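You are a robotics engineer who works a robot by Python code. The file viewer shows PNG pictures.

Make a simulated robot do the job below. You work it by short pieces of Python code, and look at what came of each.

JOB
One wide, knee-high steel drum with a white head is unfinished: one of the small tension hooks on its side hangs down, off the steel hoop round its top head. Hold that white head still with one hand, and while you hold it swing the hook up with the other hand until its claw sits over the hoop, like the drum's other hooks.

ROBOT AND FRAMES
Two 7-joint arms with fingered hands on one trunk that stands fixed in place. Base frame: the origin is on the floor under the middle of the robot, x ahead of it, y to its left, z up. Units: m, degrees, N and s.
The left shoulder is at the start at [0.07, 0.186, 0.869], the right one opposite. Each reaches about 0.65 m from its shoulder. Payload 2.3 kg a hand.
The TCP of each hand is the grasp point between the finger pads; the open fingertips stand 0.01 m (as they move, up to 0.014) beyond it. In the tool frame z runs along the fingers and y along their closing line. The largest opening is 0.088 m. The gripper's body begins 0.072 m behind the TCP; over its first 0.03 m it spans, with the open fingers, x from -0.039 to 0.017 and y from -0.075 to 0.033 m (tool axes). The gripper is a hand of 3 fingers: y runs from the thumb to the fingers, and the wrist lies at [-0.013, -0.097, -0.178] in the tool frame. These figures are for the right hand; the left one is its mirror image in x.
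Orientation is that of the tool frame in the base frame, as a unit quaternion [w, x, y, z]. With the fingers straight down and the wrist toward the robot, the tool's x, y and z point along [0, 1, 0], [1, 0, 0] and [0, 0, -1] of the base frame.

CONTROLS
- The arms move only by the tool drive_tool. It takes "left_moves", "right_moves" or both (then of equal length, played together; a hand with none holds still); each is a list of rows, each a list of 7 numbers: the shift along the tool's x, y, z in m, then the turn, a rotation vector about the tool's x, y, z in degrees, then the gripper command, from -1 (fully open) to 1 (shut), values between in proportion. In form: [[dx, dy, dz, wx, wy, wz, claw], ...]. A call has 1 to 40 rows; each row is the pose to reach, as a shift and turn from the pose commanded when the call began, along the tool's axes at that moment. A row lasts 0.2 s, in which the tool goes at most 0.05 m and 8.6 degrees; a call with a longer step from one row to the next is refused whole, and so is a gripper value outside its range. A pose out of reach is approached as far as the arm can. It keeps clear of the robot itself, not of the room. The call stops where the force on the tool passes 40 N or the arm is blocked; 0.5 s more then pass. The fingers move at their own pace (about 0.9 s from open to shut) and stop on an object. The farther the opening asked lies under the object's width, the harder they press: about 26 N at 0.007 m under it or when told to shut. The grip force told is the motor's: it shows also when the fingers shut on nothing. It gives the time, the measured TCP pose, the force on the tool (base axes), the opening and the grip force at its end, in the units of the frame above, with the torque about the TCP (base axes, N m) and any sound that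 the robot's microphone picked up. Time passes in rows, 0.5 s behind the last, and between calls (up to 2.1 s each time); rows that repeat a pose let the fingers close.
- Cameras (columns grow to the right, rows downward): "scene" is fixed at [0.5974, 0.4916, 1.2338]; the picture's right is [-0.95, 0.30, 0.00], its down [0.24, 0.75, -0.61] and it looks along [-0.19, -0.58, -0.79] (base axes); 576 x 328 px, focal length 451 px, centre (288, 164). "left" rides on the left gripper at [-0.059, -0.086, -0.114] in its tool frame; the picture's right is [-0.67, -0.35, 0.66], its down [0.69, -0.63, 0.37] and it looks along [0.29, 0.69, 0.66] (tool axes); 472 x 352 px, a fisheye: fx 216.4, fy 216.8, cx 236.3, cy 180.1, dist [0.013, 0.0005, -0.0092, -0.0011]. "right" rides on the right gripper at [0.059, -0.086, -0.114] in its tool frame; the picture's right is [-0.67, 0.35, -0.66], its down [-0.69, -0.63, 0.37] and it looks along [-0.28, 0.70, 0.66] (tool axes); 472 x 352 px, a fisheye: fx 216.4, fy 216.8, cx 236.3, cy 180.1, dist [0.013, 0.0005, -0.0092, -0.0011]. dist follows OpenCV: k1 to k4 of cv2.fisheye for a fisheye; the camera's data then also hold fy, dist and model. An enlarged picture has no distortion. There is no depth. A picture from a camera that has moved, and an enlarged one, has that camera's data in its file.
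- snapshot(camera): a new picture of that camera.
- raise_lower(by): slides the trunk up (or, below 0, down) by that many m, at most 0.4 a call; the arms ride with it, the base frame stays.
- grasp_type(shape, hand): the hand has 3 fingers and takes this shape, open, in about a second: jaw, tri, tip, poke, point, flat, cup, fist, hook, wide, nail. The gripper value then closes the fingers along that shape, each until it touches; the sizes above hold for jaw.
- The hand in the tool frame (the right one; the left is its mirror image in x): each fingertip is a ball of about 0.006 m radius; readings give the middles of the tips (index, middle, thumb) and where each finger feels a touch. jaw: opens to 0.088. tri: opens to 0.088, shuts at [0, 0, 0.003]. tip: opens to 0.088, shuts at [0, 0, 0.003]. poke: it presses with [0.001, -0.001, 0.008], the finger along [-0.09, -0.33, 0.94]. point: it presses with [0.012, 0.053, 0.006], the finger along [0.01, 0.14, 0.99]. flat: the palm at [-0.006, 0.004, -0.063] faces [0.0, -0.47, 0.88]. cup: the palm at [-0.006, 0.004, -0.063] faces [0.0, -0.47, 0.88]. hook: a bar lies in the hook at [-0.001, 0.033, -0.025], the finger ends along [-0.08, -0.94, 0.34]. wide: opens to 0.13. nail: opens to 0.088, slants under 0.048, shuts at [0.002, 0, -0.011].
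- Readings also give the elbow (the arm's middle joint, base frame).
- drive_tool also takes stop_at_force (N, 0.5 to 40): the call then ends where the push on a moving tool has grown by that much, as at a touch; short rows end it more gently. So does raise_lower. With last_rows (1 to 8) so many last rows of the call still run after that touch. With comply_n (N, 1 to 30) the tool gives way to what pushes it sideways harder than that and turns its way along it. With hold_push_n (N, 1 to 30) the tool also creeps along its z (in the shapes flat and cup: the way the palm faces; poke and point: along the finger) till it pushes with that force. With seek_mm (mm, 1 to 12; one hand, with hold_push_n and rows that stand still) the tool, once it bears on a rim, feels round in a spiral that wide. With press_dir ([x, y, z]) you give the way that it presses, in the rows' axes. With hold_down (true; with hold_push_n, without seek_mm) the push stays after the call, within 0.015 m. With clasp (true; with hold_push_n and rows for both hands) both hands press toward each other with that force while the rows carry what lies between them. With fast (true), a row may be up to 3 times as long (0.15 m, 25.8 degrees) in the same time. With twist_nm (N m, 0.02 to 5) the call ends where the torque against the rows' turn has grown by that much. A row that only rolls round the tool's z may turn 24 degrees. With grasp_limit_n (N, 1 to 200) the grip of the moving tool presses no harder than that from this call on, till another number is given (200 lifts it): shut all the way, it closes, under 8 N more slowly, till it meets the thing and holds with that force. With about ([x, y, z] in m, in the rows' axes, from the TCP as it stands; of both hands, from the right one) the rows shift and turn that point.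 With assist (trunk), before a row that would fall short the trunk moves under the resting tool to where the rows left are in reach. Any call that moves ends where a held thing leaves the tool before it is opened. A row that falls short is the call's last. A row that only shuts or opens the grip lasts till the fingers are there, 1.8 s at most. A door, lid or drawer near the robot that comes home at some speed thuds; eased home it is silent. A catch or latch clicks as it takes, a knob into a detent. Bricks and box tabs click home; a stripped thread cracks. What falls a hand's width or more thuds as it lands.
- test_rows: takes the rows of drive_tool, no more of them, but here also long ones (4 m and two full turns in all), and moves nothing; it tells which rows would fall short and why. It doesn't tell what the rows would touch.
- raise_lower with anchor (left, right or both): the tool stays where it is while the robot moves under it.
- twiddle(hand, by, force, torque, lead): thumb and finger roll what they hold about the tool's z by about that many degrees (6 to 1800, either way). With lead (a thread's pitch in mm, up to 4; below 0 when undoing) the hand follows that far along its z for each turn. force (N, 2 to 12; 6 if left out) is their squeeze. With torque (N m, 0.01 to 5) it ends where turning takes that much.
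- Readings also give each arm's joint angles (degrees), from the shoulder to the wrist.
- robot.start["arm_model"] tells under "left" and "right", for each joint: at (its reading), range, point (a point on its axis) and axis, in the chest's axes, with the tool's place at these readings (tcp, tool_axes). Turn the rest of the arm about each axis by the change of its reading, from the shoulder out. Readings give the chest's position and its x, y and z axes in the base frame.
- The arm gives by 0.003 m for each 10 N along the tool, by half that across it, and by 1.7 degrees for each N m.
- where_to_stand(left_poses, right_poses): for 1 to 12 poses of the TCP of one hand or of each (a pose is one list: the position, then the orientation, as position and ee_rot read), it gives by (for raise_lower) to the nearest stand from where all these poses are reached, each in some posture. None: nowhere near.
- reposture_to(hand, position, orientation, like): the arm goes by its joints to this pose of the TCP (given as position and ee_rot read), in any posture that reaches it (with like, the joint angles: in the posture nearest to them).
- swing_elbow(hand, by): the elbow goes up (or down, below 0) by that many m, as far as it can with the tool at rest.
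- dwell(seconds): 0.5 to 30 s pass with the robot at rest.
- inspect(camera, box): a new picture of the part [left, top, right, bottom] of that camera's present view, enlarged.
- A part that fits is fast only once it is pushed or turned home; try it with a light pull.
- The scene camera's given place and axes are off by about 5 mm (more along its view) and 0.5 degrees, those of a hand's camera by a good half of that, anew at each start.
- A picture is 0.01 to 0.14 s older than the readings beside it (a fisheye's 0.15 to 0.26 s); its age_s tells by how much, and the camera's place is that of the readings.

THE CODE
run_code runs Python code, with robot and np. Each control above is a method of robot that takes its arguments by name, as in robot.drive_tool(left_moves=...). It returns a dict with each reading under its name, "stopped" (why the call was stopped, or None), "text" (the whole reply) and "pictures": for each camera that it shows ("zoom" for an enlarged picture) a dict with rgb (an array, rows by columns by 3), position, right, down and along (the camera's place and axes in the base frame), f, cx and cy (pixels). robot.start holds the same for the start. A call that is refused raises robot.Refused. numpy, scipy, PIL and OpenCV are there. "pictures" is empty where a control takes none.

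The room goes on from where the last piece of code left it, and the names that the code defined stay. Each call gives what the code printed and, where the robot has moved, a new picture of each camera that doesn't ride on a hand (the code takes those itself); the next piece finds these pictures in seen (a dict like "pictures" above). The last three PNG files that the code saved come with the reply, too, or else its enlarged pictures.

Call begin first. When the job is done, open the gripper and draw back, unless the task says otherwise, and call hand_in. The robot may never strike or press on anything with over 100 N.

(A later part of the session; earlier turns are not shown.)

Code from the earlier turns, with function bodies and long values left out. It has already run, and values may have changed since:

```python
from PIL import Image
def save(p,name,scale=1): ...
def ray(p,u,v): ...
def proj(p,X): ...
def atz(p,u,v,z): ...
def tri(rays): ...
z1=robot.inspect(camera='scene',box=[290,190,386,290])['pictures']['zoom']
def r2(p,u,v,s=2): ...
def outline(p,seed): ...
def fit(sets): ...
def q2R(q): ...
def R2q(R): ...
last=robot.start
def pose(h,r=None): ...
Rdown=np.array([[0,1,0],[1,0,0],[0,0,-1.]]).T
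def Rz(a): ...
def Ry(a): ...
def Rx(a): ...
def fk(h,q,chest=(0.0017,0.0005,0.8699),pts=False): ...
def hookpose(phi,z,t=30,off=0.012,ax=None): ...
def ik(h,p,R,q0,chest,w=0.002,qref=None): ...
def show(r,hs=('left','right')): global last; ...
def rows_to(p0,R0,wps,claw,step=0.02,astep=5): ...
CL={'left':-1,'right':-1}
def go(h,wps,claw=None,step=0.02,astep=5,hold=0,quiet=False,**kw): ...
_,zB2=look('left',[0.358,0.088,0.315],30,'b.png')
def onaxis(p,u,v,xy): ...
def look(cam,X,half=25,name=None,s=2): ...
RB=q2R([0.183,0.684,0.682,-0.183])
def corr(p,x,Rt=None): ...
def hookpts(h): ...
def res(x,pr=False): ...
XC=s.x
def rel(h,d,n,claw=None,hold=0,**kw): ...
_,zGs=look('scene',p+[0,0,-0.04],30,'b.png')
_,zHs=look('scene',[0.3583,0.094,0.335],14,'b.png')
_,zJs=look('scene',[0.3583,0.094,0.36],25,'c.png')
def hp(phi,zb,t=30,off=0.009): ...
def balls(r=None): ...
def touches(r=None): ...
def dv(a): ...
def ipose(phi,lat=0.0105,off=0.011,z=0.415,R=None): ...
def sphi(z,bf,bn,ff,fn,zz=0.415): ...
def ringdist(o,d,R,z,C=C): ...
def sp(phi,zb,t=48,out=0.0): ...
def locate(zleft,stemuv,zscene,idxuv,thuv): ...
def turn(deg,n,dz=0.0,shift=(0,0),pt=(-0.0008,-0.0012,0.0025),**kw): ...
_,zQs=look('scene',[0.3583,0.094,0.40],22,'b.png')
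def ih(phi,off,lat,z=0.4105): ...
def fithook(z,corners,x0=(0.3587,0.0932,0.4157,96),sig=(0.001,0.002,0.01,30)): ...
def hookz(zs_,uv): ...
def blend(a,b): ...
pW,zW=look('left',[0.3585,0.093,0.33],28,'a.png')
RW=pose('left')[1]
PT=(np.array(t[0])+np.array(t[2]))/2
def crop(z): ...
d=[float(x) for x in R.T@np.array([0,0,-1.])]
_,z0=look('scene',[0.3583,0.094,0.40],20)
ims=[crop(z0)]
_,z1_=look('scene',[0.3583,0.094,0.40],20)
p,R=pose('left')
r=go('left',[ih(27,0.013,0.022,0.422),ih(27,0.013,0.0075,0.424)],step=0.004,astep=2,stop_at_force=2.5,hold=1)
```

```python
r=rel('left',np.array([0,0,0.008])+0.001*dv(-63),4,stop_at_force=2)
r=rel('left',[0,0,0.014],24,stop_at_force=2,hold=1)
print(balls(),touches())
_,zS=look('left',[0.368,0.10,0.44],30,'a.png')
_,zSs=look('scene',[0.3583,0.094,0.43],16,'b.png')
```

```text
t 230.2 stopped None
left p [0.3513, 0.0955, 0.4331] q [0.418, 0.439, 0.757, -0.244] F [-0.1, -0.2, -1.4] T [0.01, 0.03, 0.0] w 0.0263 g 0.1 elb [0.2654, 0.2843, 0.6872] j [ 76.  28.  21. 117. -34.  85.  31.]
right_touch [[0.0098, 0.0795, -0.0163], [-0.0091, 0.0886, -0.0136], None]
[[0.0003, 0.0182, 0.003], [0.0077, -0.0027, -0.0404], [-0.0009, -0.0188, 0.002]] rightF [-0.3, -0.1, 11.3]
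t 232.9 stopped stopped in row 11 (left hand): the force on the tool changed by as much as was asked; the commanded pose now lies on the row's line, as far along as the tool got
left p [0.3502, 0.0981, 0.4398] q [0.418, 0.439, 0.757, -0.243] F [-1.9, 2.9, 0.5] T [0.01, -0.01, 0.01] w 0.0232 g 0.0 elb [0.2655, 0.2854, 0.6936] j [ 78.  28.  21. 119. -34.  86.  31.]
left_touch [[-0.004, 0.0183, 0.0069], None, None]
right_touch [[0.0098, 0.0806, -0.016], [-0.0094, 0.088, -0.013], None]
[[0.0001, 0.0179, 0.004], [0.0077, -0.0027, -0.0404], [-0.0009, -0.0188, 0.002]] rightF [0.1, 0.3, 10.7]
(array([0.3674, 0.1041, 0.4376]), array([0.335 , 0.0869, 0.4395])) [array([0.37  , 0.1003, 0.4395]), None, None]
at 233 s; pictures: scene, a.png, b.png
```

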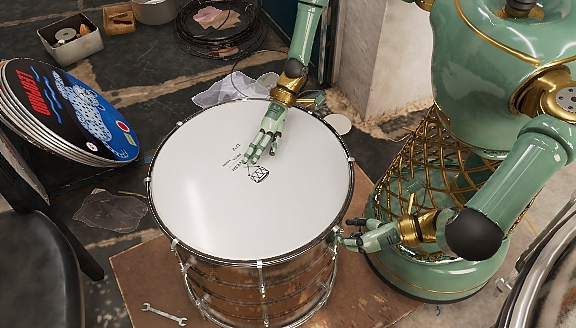

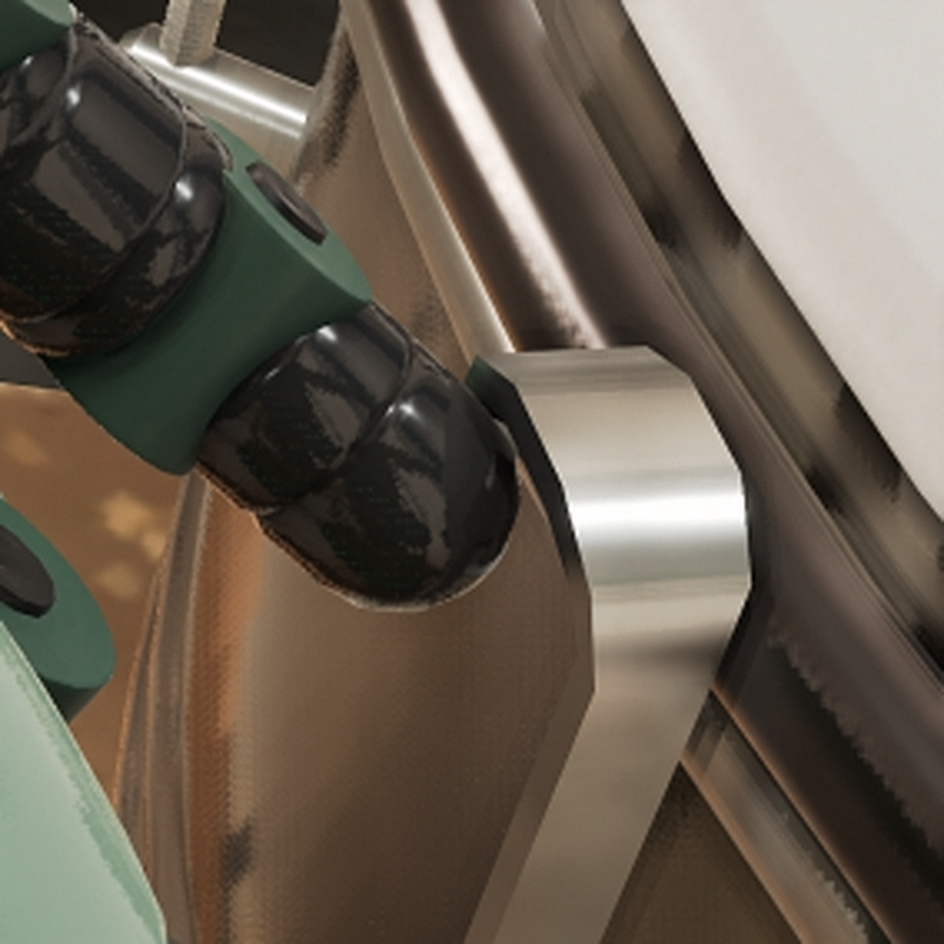

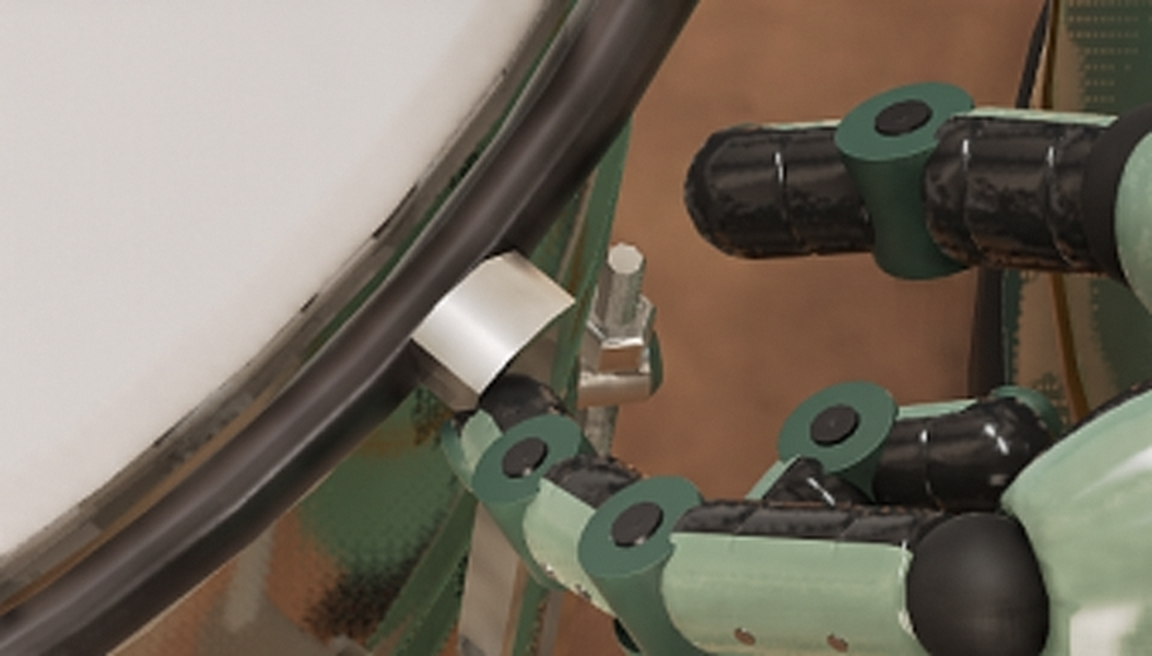

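```python
r=rel('left',0.015*dv(118)+np.array([0,0,-0.006]),8)
_,zNut=look('scene',[0.3583,0.094,0.325],12)
def cropat(z,X,half_mm=14,size=470,Rt=None):
    c=corr(z,XC[6:12]) if Rt is None else corr(z,XC[:6],Rt)
    u,v=proj(c,X); h=half_mm*1e-3*z['f']/np.linalg.norm(np.array(X)-c['position'])
    return Image.fromarray(z['rgb']).crop((int(u-h),int(v-h),int(u+h),int(v+h))).resize((size,size),Image.LANCZOS)
W=Image.new('RGB',(1410,940))
L=[cropat(z1,[0.3583,0.0936,0.295]),cropat(zHs,[0.3583,0.0936,0.323]),cropat(zJs,[0.3583,0.0936,0.295]),cropat(zqs if 'zqs' in globals() else zQs,[0.3583,0.0936,0.313]),cropat(zNut,[0.3583,0.0936,0.323]),cropat(zGs,[0.3583,0.0936,0.323])]
for i,m in enumerate(L): W.paste(m,(470*(i%3),470*(i//3)))
W.save('a.png')
def hexphase(z,Rt,uvs,zz):
    c=corr(z,XC[:6],Rt); P=[]
    for uv in uvs:
        o,d=r2(c,*uv); P.append(o+d*(zz-o[2])/d[2])
    P=np.array(P); D=np.diff(P,axis=0)
    print(np.degrees(np.arctan2(D[:,1],D[:,0]))%60,np.linalg.norm(D,axis=1))
hexphase(zB2,RB,[(337,558),(378,598),(445,597),(463,550)],0.2985)
hexphase(zW,RW,[(360,522),(400,599),(508,647),(580,625)],0.324)
```

```text
t 234.8 stopped None
left p [0.345, 0.11, 0.4329] q [0.418, 0.439, 0.757, -0.244] F [-0.1, 0.2, 0.9] T [0.0, -0.02, 0.01] w 0.0227 g 0.1 elb [0.2613, 0.2937, 0.6892] j [ 77.  30.  19. 118. -38.  86.  32.]
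right_touch [[0.0096, 0.0805, -0.0163], [-0.0089, 0.0887, -0.0139], None]
[[0.0001, 0.0179, 0.004], [0.0077, -0.0027, -0.0404], [-0.0009, -0.0188, 0.002]] rightF [0.2, -0.8, 12.2]
[8.2208 2.1886 5.5083] [0.0053 0.0061 0.0055]
[ 3.9865  4.3748 58.6695] [0.0056 0.0054 0.0054]
at 235 s; pictures: scene, a.png
```

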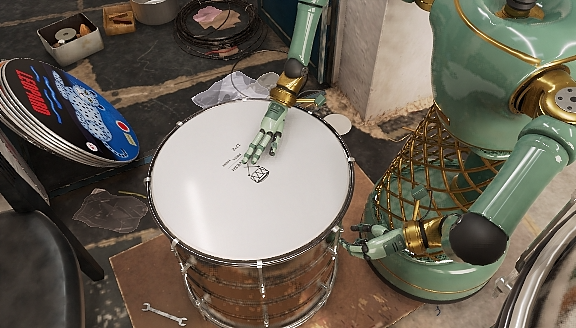

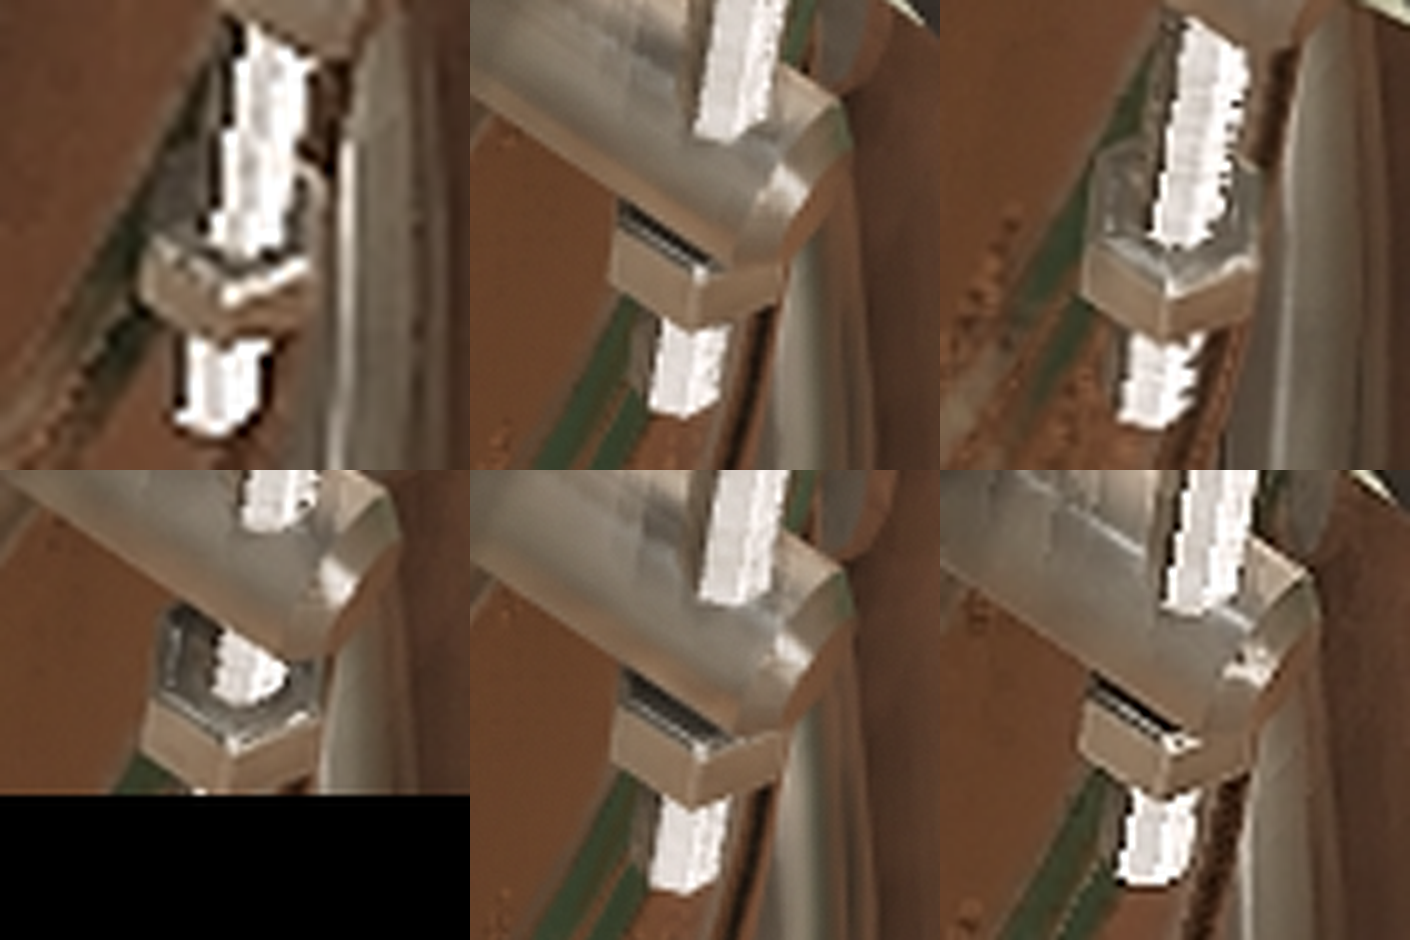

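```python
import time
C3=np.array([0.489,-0.100,0.])
def pol(X): d=X-C3; return np.round([np.hypot(d[0],d[1])*1000,np.degrees(np.arctan2(d[1],d[0])),X[2]*1000],1)
def cart(r,a,z): return C3+r*dv(a)+[0,0,z]
Rh=sp(26,0.4,40)[1]; tipI=np.array([0,0.018,0.0035])
def gi(B,**kw): return go('left',[(b-Rh@tipI,Rh) for b in B],quiet=True,**kw)
import io,contextlib
def quiet(f,*a,**k):
    with contextlib.redirect_stdout(io.StringIO()): return f(*a,**k)
aP=117.0
quiet(gi,[cart(0.255,aP,0.445),cart(0.25,aP,0.462)],step=0.006,astep=3,stop_at_force=3)
for rr in (0.2245,0.228,0.231):
    quiet(gi,[cart(rr,aP,0.458)],step=0.005,stop_at_force=3)
    r=quiet(gi,[cart(rr,aP,0.436)],step=0.0007,stop_at_force=2)
    t=touches()
    print(rr,'ball',pol(balls()[0]),'touch',[None if x is None else pol(x) for x in t],r['left_force'],r['stopped'] is not None)
    quiet(rel,'left',[0,0,0.012],4)
```

```text
0.2245 ball [224.5 116.8 451.3] touch [None, None, None] [0.1, -0.2, -0.2] True
0.228 ball [229.  116.9 445.8] touch [array([225.1, 116.6, 441.3]), None, None] [-1.1, 1.2, 1.2] True
0.231 ball [230.5 117.1 445.7] touch [None, None, None] [0.1, -1.4, 0.1] True
at 255 s; pictures: scene
```

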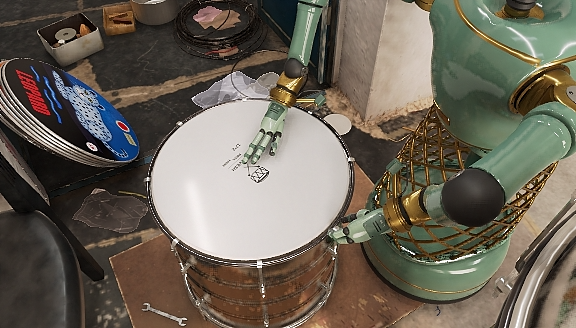

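```python
def probe(B0,B1,label):
    quiet(gi,[B0],step=0.005,stop_at_force=4)
    for k in range(4):
        r=quiet(gi,[B1],step=0.0008,stop_at_force=3)
        t=touches()
        if any(x is not None for x in t) or r['stopped'] is None: break
    F=np.array(r['left_force'])
    print(label,'ball',pol(balls()[0]),'touch',[None if x is None else pol(x) for x in t],'Fr,Fz',round(F@dv(aP),1),F[2],r['stopped'] is not None)
    quiet(gi,[B0],step=0.005)
for rr in (0.222,0.225,0.228,0.231):
    probe(cart(rr,aP,0.457),cart(rr,aP,0.434),('down',rr))
quiet(gi,[cart(0.245,aP,0.457)],step=0.005)
for z in (0.443,0.439,0.435,0.431,0.427):
    probe(cart(0.243,aP,z),cart(0.224,aP,z),('in',z))
```

```text
('down', 0.222) ball [222.1 116.7 451.8] touch [array([221.8, 116.3, 444.4]), None, None] Fr,Fz -0.4 2.7 True
('down', 0.225) ball [224.8 116.6 449.9] touch [array([223.6, 116.4, 443. ]), None, None] Fr,Fz 0.6 -0.5 True
('down', 0.228) ball [228.7 117.1 448.2] touch [array([224.4, 116.6, 442.5]), None, None] Fr,Fz 0.3 0.7 True
('down', 0.231) ball [231.8 116.8 434.9] touch [None, None, None] Fr,Fz 0.1 -0.6 False
('in', 0.443) ball [232.1 117.  443.6] touch [array([226.7, 116.7, 439.4]), None, None] Fr,Fz 1.3 0.3 True
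('in', 0.439) ball [231.1 116.8 439.8] touch [array([226.8, 116.7, 439.2]), None, None] Fr,Fz 2.5 0.0 True
('in', 0.435) ball [231.5 117.5 434.8] touch [array([225.8, 117. , 431. ]), None, None] Fr,Fz 1.9 1.1 True
('in', 0.431) ball [231.9 116.7 430. ] touch [array([226.3, 116.3, 425.6]), None, None] Fr,Fz 2.4 0.5 True
('in', 0.427) ball [229.5 117.2 427.2] touch [array([225.4, 117. , 427. ]), None, None] Fr,Fz 2.5 0.4 True
at 310 s; pictures: scene
```

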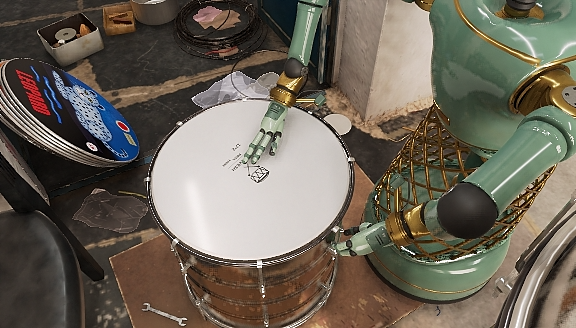

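```python
quiet(gi,[cart(0.25,aP,0.44),cart(0.245,aP,0.465)],step=0.005,stop_at_force=4)
r=go('left',[pose('left')],claw=1,hold=2)
Rp=sp(20,0.4,15)[1]
r=go('left',[(cart(0.212,115,0.47),Rp)],step=0.005,astep=3,stop_at_force=4)
_,z0=look('scene',[0.345,0.085,0.43],24)
r=rel('left',[0,0,-0.024],24,stop_at_force=15,hold=2)
print(touches())
_,z1_=look('scene',[0.345,0.085,0.43],24)
blend(z0,z1_).save('a.png')
r=rel('left',[0,0,0.025],8)
```

```text
t 314.2 stopped None
left p [0.3596, 0.114, 0.4689] q [0.288, 0.5, 0.797, -0.18] F [0.0, 0.0, -0.4] T [0.0, 0.01, 0.01] w 0.0 g 22.1 elb [0.2809, 0.2805, 0.7755] j [101.  26.  16. 133. -14.  73.  18.]
right_touch [None, [-0.0091, 0.0872, -0.0143], None]
t 316.7 stopped None
left p [0.3997, 0.0893, 0.4693] q [0.106, 0.565, 0.815, -0.076] F [0.3, 0.2, -0.6] T [-0.01, 0.0, 0.02] w 0.0 g 21.5 elb [0.2863, 0.1844, 0.8359] j [116.   2.  21. 120.  29.  48.  -1.]
right_touch [None, [-0.0092, 0.0883, -0.014], None]
t 321.9 stopped stopped in row 23 (left hand): the force on the tool changed by as much as was asked; the commanded pose now lies on the row's line, as far along as the tool got
left p [0.3992, 0.0906, 0.455] q [0.109, 0.566, 0.814, -0.075] F [-0.6, 1.9, 5.1] T [0.03, -0.02, 0.02] w 0.0 g 21.8 elb [0.2928, 0.1817, 0.8135] j [110.   1.  20. 112.  27.  46.  -2.]
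left_touch [None, None, [0.0021, 0.0006, -0.0005]]
right_touch [None, [-0.0082, 0.09, -0.0138], None]
[[-0.0038, -0.0048, 0.0006], [0.0077, -0.003, -0.0389], [0.0062, 0.0033, -0.0002]] rightF [1.6, -0.8, 11.4]
[None, None, array([0.399 , 0.0928, 0.4549])]
t 324.5 stopped None
left p [0.4007, 0.0909, 0.4789] q [0.107, 0.566, 0.814, -0.077] F [-0.5, -0.8, -0.4] T [-0.01, -0.02, 0.03] w 0.0 g 21.4 elb [0.2817, 0.1851, 0.8472] j [118.   2.  21. 121.  30.  47.  -2.]
right_touch [[0.01, 0.0789, -0.0158], [-0.0093, 0.0893, -0.0126], None]
[[-0.0038, -0.0048, 0.0006], [0.0077, -0.003, -0.0389], [0.0065, 0.0014, 0.0013]] rightF [1.4, 1.2, 12.9]
at 325 s; pictures: scene, a.png
```

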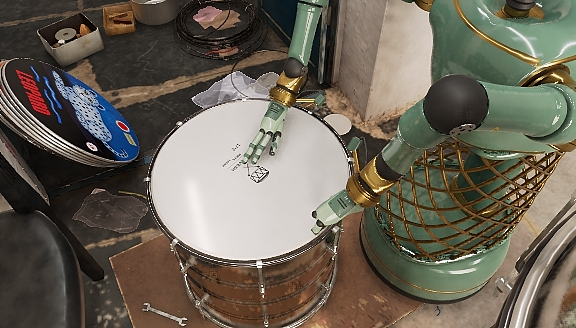

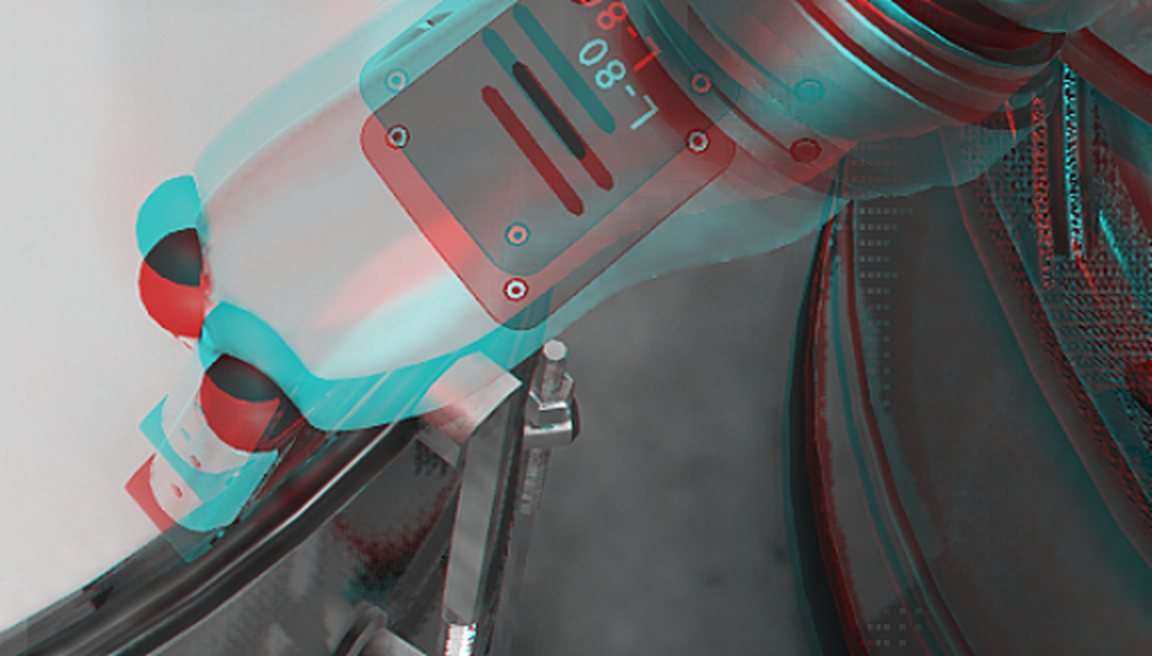

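```python
r=go('left',[(pose('left')[0]+[0,0,0.015],pose('left')[1])],claw=-0.2,hold=3)
r=robot.grasp_type(shape='poke',hand='left'); show(r,('left',)); print(r['left_fingertips']); CL['left']=-1
Rp=Rz(10)@Ry(-15)@Rdown
r=go('left',[(cart(0.208,118,0.47),Rp)],step=0.005,astep=3,stop_at_force=4)
_,z0=look('scene',[0.38,0.10,0.43],30)
r=rel('left',[0,0,-0.022],16,stop_at_force=4)
p,R=pose('left'); dl=[float(x) for x in R.T@np.array([0,0,-1.])]
r=robot.drive_tool(left_moves=[[0,0,0,0,0,0,-1]]*12,hold_push_n=20,press_dir=dl); show(r); print(touches())
_,z1_=look('scene',[0.38,0.10,0.43],30)
blend(z0,z1_).save('a.png')
r=rel('left',[0,0,0.03],10)
```

```text
t 327.6 stopped None
left p [0.399, 0.0898, 0.4917] q [0.107, 0.566, 0.814, -0.077] F [-1.3, 0.2, 0.9] T [-0.06, -0.04, 0.03] w 0.0512 g 0.1 elb [0.2754, 0.1847, 0.8582] j [122.   2.  22. 123.  31.  46.  -2.]
right_touch [[0.0092, 0.0784, -0.0158], [-0.0096, 0.0876, -0.0125], None]
t 329.2 stopped None
left p [0.3989, 0.0898, 0.4917] q [0.107, 0.566, 0.814, -0.077] F [0.4, -0.2, 0.3] T [0.01, -0.02, -0.05] w 0.0 g 0.1 elb [0.2754, 0.1847, 0.8582] j [122.   2.  22. 123.  31.  46.  -2.]
right_touch [[0.0097, 0.0791, -0.0157], [-0.0085, 0.0885, -0.0135], None]
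[[-0.0017, 0.0062, 0.0039], [0.0078, -0.0018, -0.0367], [-0.0087, 0.0015, -0.0319]]
t 332.1 stopped None
left p [0.393, 0.0844, 0.4705] q [0.086, 0.639, 0.758, 0.099] F [0.2, 0.1, 0.3] T [0.01, 0.02, 0.01] w 0.0 g 0.0 elb [0.2837, 0.1268, 0.8211] j [111. -13.  23. 121.  36.  69. -10.]
right_touch [None, [-0.0098, 0.0879, -0.0133], None]
t 335.5 stopped stopped in row 15 (left hand): the force on the tool changed by as much as was asked; the commanded pose now lies on the row's line, as far along as the tool got
left p [0.3931, 0.0858, 0.4545] q [0.087, 0.639, 0.758, 0.099] F [-0.9, 0.2, 1.0] T [-0.01, 0.01, -0.01] w 0.0 g 0.0 elb [0.2906, 0.1338, 0.8004] j [107. -10.  23. 119.  34.  71. -12.]
left_touch [[-0.0029, 0.0011, 0.0084], None, None]
right_touch [[0.0101, 0.0786, -0.016], [-0.0082, 0.088, -0.013], None]
[[-0.002, 0.0, 0.0017], [0.0077, -0.0027, -0.0387], [-0.0046, -0.0022, -0.0344]] rightF [0.0, 0.4, 12.7]
t 338.2 stopped None
left p [0.3915, 0.0859, 0.454] q [0.091, 0.637, 0.759, 0.104] F [-0.4, 0.9, 19.8] T [-0.04, -0.09, -0.01] w 0.0 g 0.0 elb [0.2918, 0.1365, 0.7879] j [104. -10.  21. 113.  34.  67. -13.]
right p [0.4287, -0.1688, 0.4089] q [0.064, 0.422, 0.896, 0.125] F [-1.2, -2.1, 12.8] T [0.63, -0.83, -0.1] w 0.0001 g 0.0 elb [0.2435, -0.3328, 0.7173] j [ 83.  43.  38.  85. -80.  19.  -7.]
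left_touch [[-0.0033, 0.0031, 0.0086], None, None]
right_touch [[0.0091, 0.0798, -0.0162], [-0.0079, 0.0878, -0.0137], None]
[array([0.3973, 0.0835, 0.4466]), None, None]
t 340.7 stopped None
left p [0.3941, 0.0846, 0.4735] q [0.084, 0.637, 0.76, 0.099] F [-0.1, 0.1, 0.4] T [0.0, 0.02, -0.01] w 0.0 g 0.2 elb [0.2825, 0.137, 0.8239] j [112. -10.  25. 122.  36.  70. -13.]
right_touch [[0.0087, 0.0784, -0.0166], [-0.0092, 0.0874, -0.0133], None]
[[-0.002, 0.0, 0.0017], [0.0077, -0.0027, -0.0387], [-0.0046, -0.0022, -0.0344]] rightF [1.1, 1.5, 10.7]
at 341 s; pictures: scene, a.png
```

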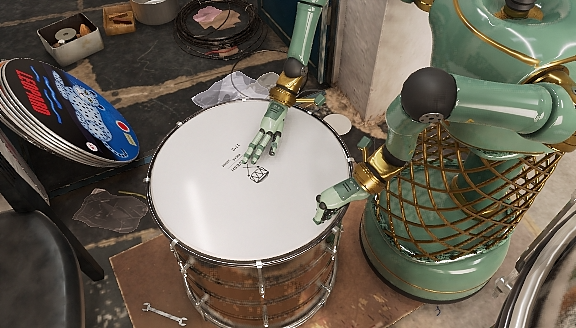

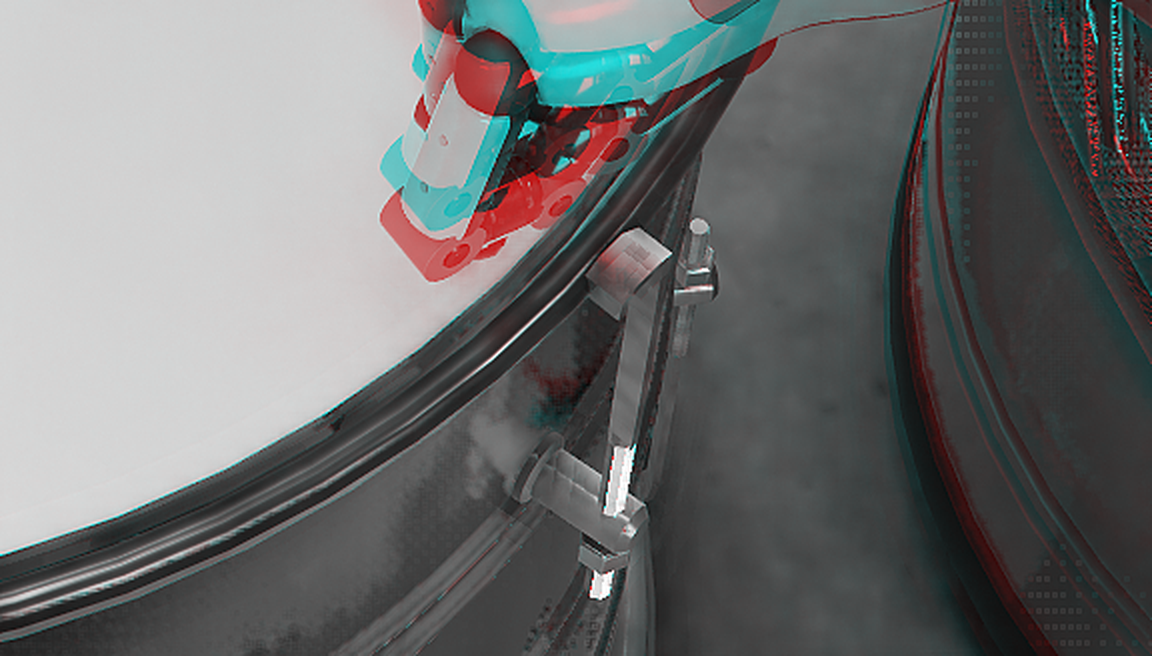

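```python
def extra(r): 
    x=[l for l in r['text'].split('\n') if not l.startswith(('left_','right_','t:','chest','trunk','left joints','right joints'))]
    if x: print('  >>',x)
r=go('left',[([0.345,0.135,0.49],sp(30,0.4,30)[1])],step=0.01,astep=4,stop_at_force=5)
r=robot.grasp_type(shape='tip',hand='left'); show(r,())
r=go('left',[pose('left')],claw=0.58,hold=2)
A3=np.array([0.3603,0.0915,0.])
r=go('left',[sp(40,0.42,52,0.04),sp(40,0.378,52,0.032),sp(40,0.378,52,0.015)],step=0.006,astep=3,stop_at_force=4,hold=1)
e=A3+[0,0,0.378]-np.mean(balls(),0)
r=rel('left',e,8,stop_at_force=4,hold=1); print(np.mean(balls(),0))
pO,zO=look('left',[0.359,0.093,0.38],40,'a.png')
_,zOs=look('scene',[0.3583,0.094,0.40],20,'b.png')
```

```text
t 344.6 stopped None
left p [0.3456, 0.1355, 0.4915] q [0.224, 0.485, 0.836, -0.128] F [0.6, 0.1, -0.5] T [-0.01, -0.01, 0.03] w 0.0 g 0.0 elb [0.2779, 0.2657, 0.8186] j [113.  22.  15. 143.   3.  74.  15.]
right_touch [[0.0098, 0.0794, -0.0156], [-0.0092, 0.087, -0.0135], None]
t 345.5 stopped None
right_touch [[0.0089, 0.0794, -0.0157], [-0.0085, 0.0875, -0.013], None]
t 347.9 stopped None
left p [0.3456, 0.1355, 0.4914] q [0.224, 0.485, 0.836, -0.128] F [-0.2, -0.6, -0.7] T [-0.02, -0.01, 0.0] w 0.0176 g 0.2 elb [0.2779, 0.2657, 0.8186] j [113.  22.  15. 143.   3.  74.  15.]
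right_touch [[0.0095, 0.0802, -0.0162], [-0.0094, 0.0881, -0.0131], None]
t 353.8 stopped None
left p [0.3485, 0.1035, 0.3823] q [0.397, 0.38, 0.815, -0.185] F [-0.6, 0.1, 0.7] T [-0.02, 0.04, -0.01] w 0.0176 g 0.1 elb [0.2666, 0.2465, 0.6491] j [ 67.  18.  24. 108. -18.  91.  34.]
right_touch [[0.0102, 0.0787, -0.0158], [-0.0092, 0.0877, -0.0127], None]
t 355.9 stopped None
left p [0.357, 0.095, 0.3785] q [0.397, 0.38, 0.815, -0.185] F [-0.4, -0.5, 0.5] T [-0.01, 0.02, 0.02] w 0.0176 g 0.1 elb [0.2662, 0.24, 0.6518] j [ 67.  16.  25. 105. -16.  89.  34.]
right_touch [[0.0106, 0.0801, -0.0156], [-0.0092, 0.0877, -0.013], None]
[[0.0002, 0.0157, 0.0033], [0.0077, -0.0027, -0.0387], [-0.0006, -0.0152, 0.0038]] rightF [0.5, 0.4, 11.8]
[0.3591 0.0929 0.3765]
at 356 s; pictures: scene, a.png, b.png
```

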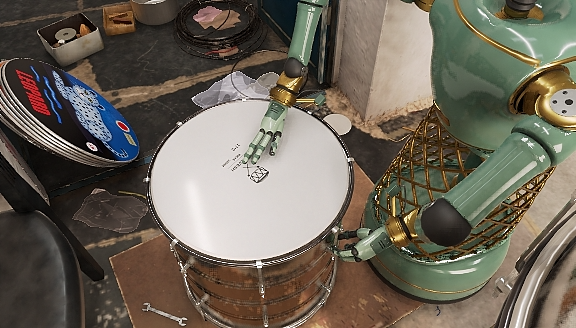

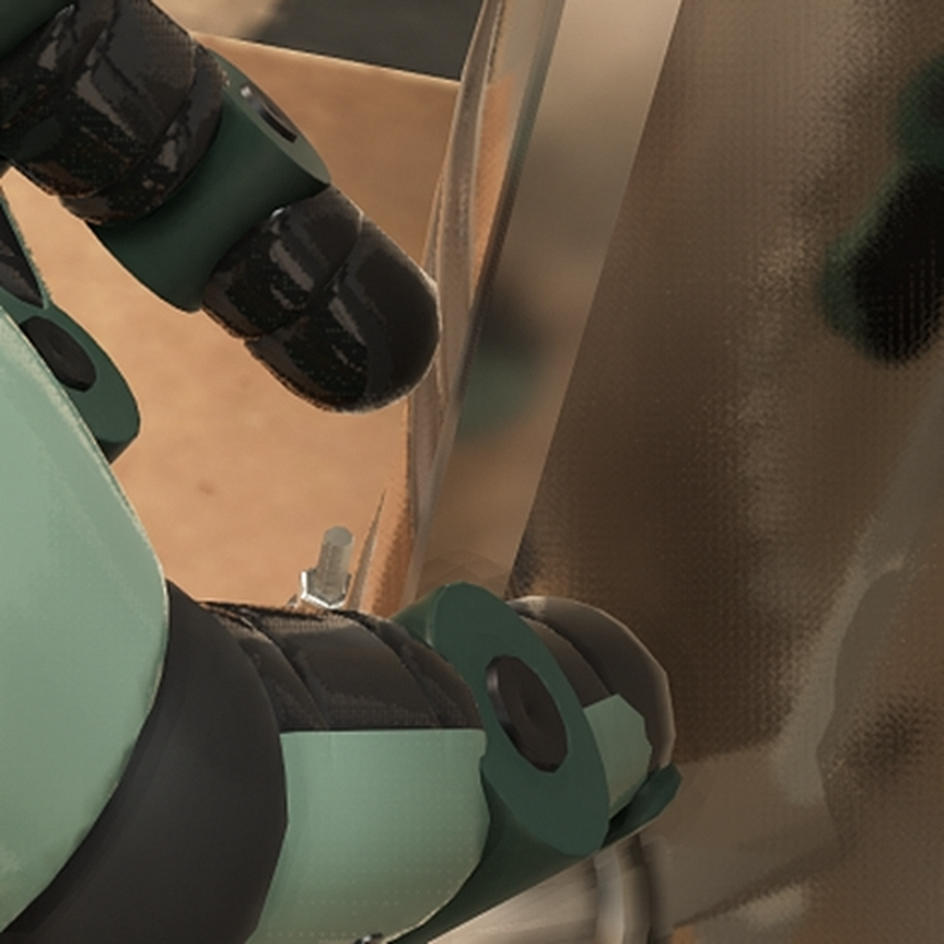

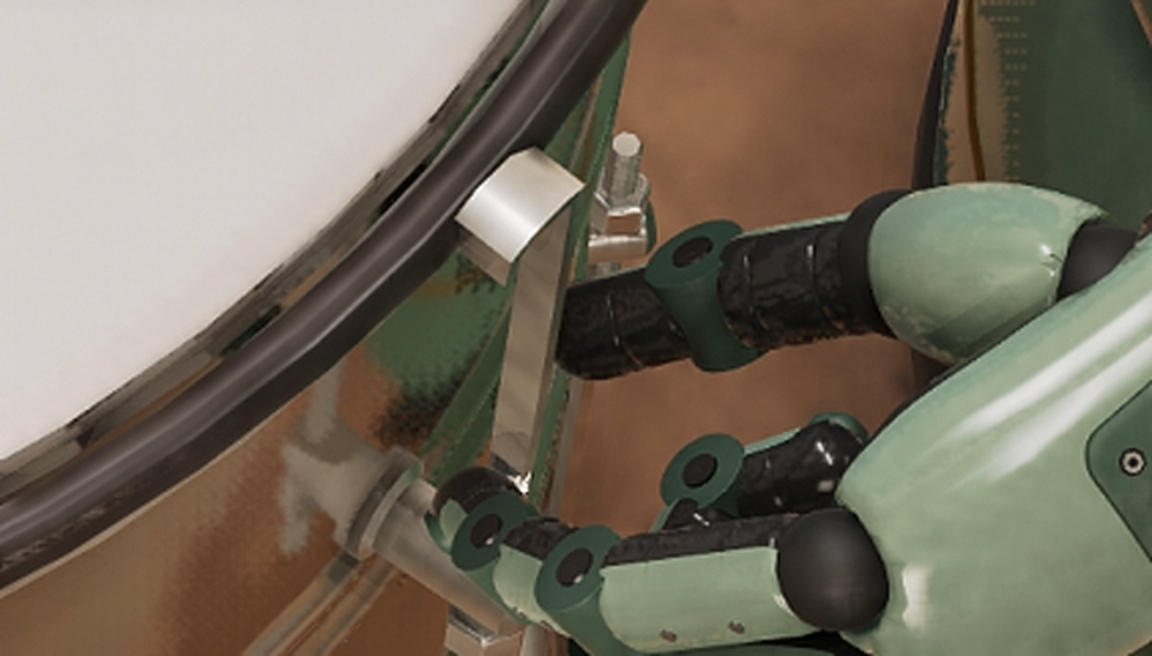

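```python
r=rel('left',0.0008*dv(-50),1)
r=robot.drive_tool(left_moves=[[0,0,0,0,0,0,1]]*4,grasp_limit_n=24); CL['left']=1; show(r,('left',)); extra(r)
ims=[]; _,z0=look('scene',[0.3583,0.094,0.40],20); ims.append(crop(z0))
for i in range(8):
    r=quiet(rel,'left',[0,0,0.002],3,hold=2); extra(r)
    _,z=look('scene',[0.3583,0.094,0.40],20); ims.append(crop(z))
    print(r['left_position'],r['left_force'],r['left_wrist_torque'],r['left_gripper_force'],r['right_force'],r['stopped'])
    if r['left_force'][2]<-16 or r['stopped']: break
W=Image.new('RGB',(1260,1170))
for i,m in enumerate(ims): W.paste(m.resize((420,390)),(420*(i%3),390*(i//3)))
W.save('a.png'); blend(z0,z).save('b.png')
```

```text
t 356.5 stopped None
left p [0.359, 0.0938, 0.3788] q [0.397, 0.38, 0.815, -0.185] F [-1.2, -0.7, 0.2] T [-0.02, -0.01, 0.0] w 0.0176 g 0.0 elb [0.267, 0.24, 0.6508] j [ 67.  16.  25. 105. -16.  88.  34.]
right_touch [[0.01, 0.0782, -0.0162], [-0.0093, 0.0883, -0.0128], None]
[[0.0002, 0.0157, 0.0033], [0.0077, -0.0027, -0.0387], [-0.0006, -0.0152, 0.0038]] rightF [0.6, 1.1, 12.2]
t 358.2 stopped None
left p [0.3587, 0.0931, 0.3786] q [0.397, 0.38, 0.814, -0.186] F [-1.3, -1.8, 0.4] T [-0.02, 0.01, -0.01] w 0.0003 g 23.9 elb [0.267, 0.24, 0.6508] j [ 67.  16.  26. 105. -16.  88.  34.]
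left_touch [[-0.0015, 0.0017, 0.0031], None, [0.0004, 0.0001, 0.0035]]
right_touch [None, [-0.0089, 0.0887, -0.0145], None]
[0.3587, 0.092, 0.3796] [-0.8, -3.7, -0.9] [-0.04, 0.02, -0.03] 24.5 [1.0, 0.6, 11.8] None
[0.3584, 0.093, 0.3811] [0.5, -2.8, -6.7] [-0.01, 0.01, 0.0] 23.9 [-0.1, 1.4, 11.7] None
[0.3589, 0.0931, 0.3822] [-1.1, -4.8, -11.5] [0.04, 0.05, 0.0] 24.4 [0.0, 0.7, 13.4] None
[0.3581, 0.0929, 0.383] [1.6, -3.4, -11.3] [-0.02, 0.05, -0.02] 24.6 [-0.9, 0.4, 13.1] None
[0.3578, 0.0932, 0.3854] [-2.3, -2.5, -12.3] [0.02, 0.06, 0.0] 23.6 [-0.2, 0.9, 12.0] None
[0.3579, 0.0928, 0.3872] [-2.1, -2.1, -11.8] [0.01, 0.06, -0.04] 23.8 [-0.3, 0.6, 12.5] None
[0.3577, 0.094, 0.3885] [-3.6, -2.0, -12.1] [0.0, 0.03, -0.03] 24.4 [-1.0, 0.7, 12.5] None
[0.3586, 0.0935, 0.3902] [-5.6, -0.6, -11.1] [0.04, 0.06, -0.03] 24.1 [-0.4, 0.2, 11.9] None
at 369 s; pictures: scene, a.png, b.png
```

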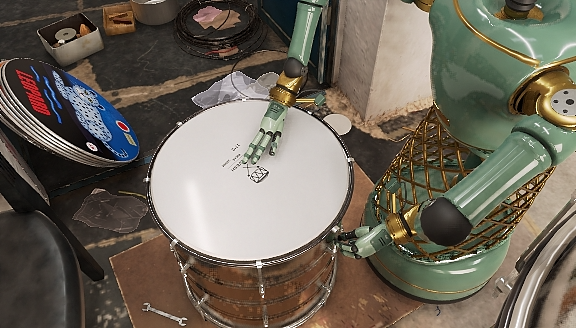

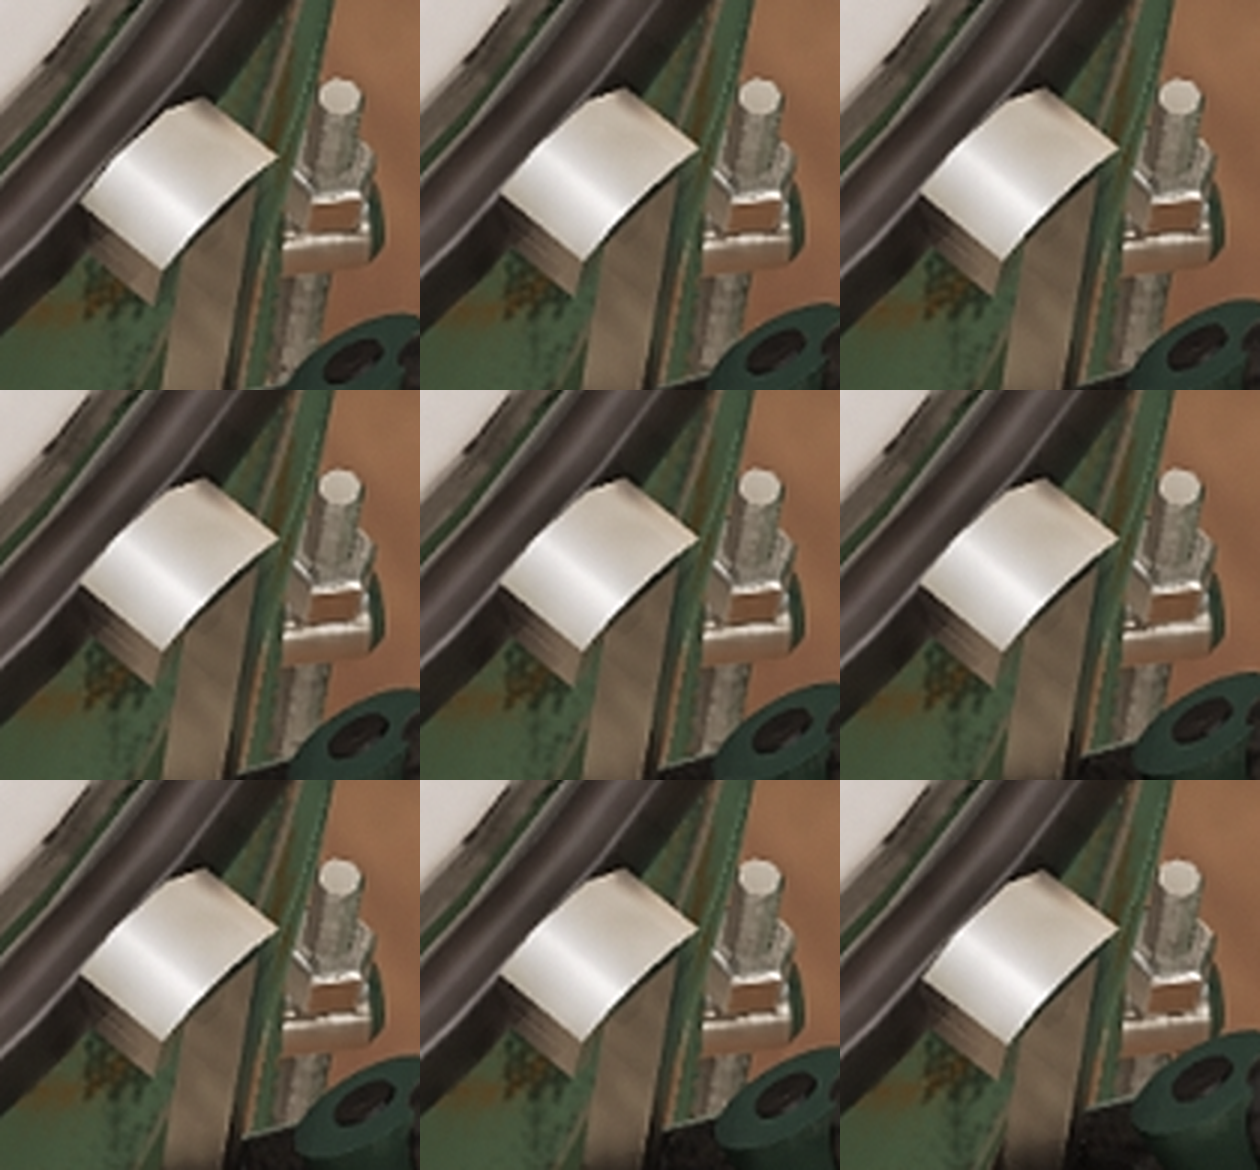

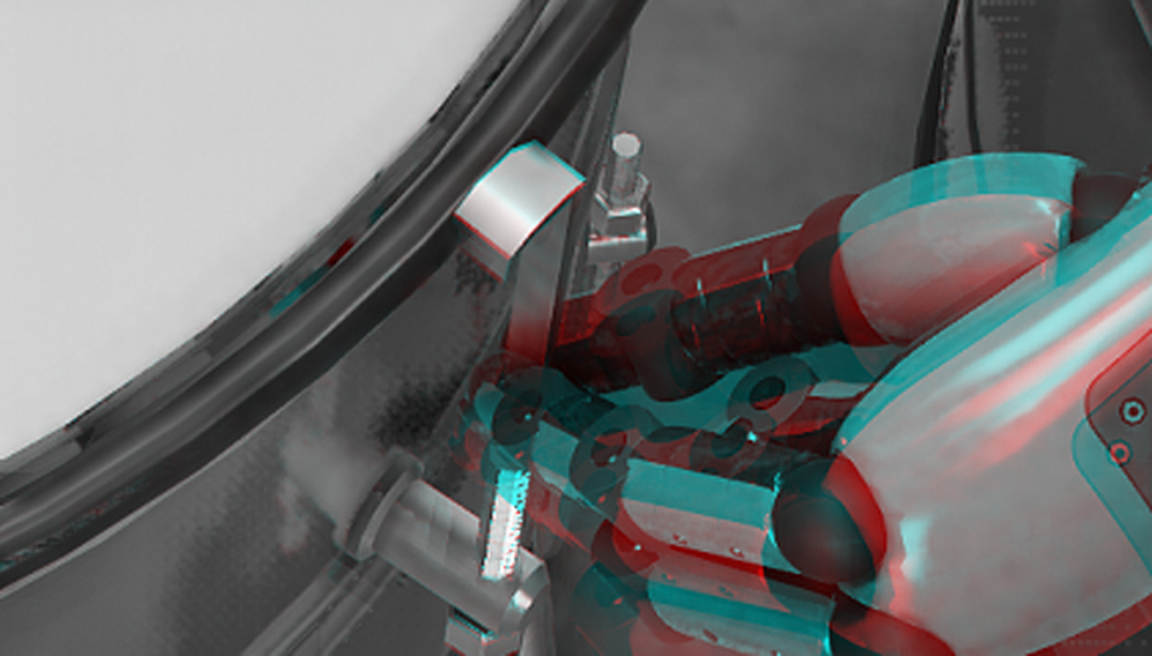

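```python
print(pose('left'), pose('right'))
```

```text
(array([0.3586, 0.0935, 0.3902]), array([[-0.4008,  0.7667,  0.5016],
       [ 0.4736,  0.642 , -0.6029],
       [-0.7843, -0.0041, -0.6204]])) (array([ 0.4317, -0.1688,  0.4096]), array([[-0.6437,  0.7358,  0.2104],
       [ 0.7653,  0.6194,  0.1751],
       [-0.0015,  0.2738, -0.9618]]))
at 369 s; pictures: none, as the robot has not moved
```

```python
r=rel('left',[0,0,-0.003],3,hold=2); extra(r)
r=rel('left',[0,0,0],1,claw=0.55,hold=3); extra(r)
d=dv(125)*0.025
r=rel('left',d,5,hold=1); extra(r)
p,z=look('left',[0.3585,0.093,0.43],60,'a1',1)
p2,z2=look('scene',[0.3585,0.093,0.41],35,'a2',1)
save(p,'a0',2)
```

```text
t 370.2 stopped None
left p [0.3577, 0.0931, 0.389] q [0.396, 0.38, 0.816, -0.183] F [-2.0, 2.5, -8.3] T [0.08, -0.03, 0.04] w 0.0003 g 23.9 elb [0.2706, 0.2436, 0.6602] j [ 70.  17.  26. 108. -16.  90.  32.]
left_touch [[-0.0001, 0.0024, 0.003], None, [-0.0029, 0.0003, 0.0033]]
right_touch [[0.0097, 0.079, -0.0159], [-0.009, 0.0872, -0.012], None]
[[-0.0007, 0.0038, 0.0032], [0.0075, -0.0021, -0.0493], [-0.0029, -0.0048, 0.003]] rightF [0.9, 0.4, 11.8]
t 372.8 stopped None
left p [0.3588, 0.0931, 0.3891] q [0.396, 0.38, 0.815, -0.185] F [-0.2, -0.1, 0.1] T [0.03, 0.0, 0.0] w 0.0215 g 0.1 elb [0.2706, 0.2417, 0.6584] j [ 69.  17.  25. 108. -16.  90.  33.]
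right_touch [[0.01, 0.0788, -0.016], [-0.0096, 0.0884, -0.013], None]
[[-0.0004, 0.0156, 0.0034], [0.0064, -0.0023, -0.0405], [0.0001, -0.0166, 0.0022]] rightF [0.1, -0.2, 11.9]
t 374.3 stopped None
left p [0.3442, 0.1136, 0.3904] q [0.396, 0.38, 0.815, -0.185] F [0.2, -0.4, 1.0] T [0.03, 0.0, -0.03] w 0.0215 g 0.0 elb [0.2681, 0.2541, 0.6572] j [ 69.  20.  22. 111. -19.  92.  34.]
right_touch [[0.0101, 0.0789, -0.0159], [-0.0092, 0.0877, -0.0132], None]
[[-0.0004, 0.0156, 0.0034], [0.0064, -0.0023, -0.0405], [0.0001, -0.0166, 0.0022]] rightF [0.0, -0.3, 11.2]
Traceback (most recent call last):
  File "code82", line 5, in <module>
    p,z=look('left',[0.3585,0.093,0.43],60,'a1',1)
        ~~~~^^^^^^^^^^^^^^^^^^^^^^^^^^^^^^^^^^^^^^
  File "code17", line 8, in look
    if name: save(z,name,s)
             ~~~~^^^^^^^^^^
  File "code1", line 9, in save
    im.save(name)
    ~~~~~~~^^^^^^
ValueError: unknown file extension:
at 374 s; pictures: scene, 520_zoom.png
```

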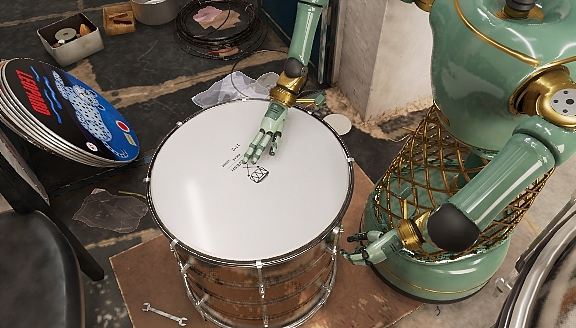

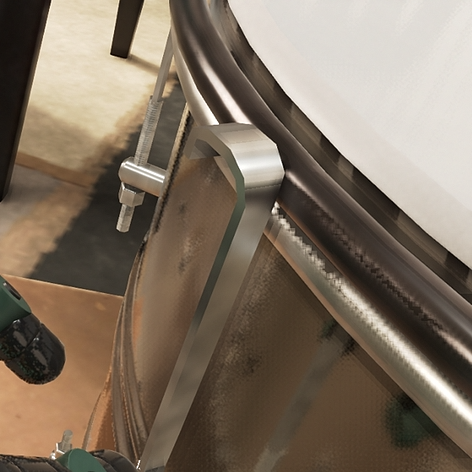

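```python
p,z=look('left',[0.3585,0.093,0.435],30,'a1.png',2)
p2,z2=look('scene',[0.3585,0.093,0.40],35,'a2.png',2)
save(p,'a0.png',2)
```

```text
at 374 s; pictures: a1.png, a2.png, a0.png
```

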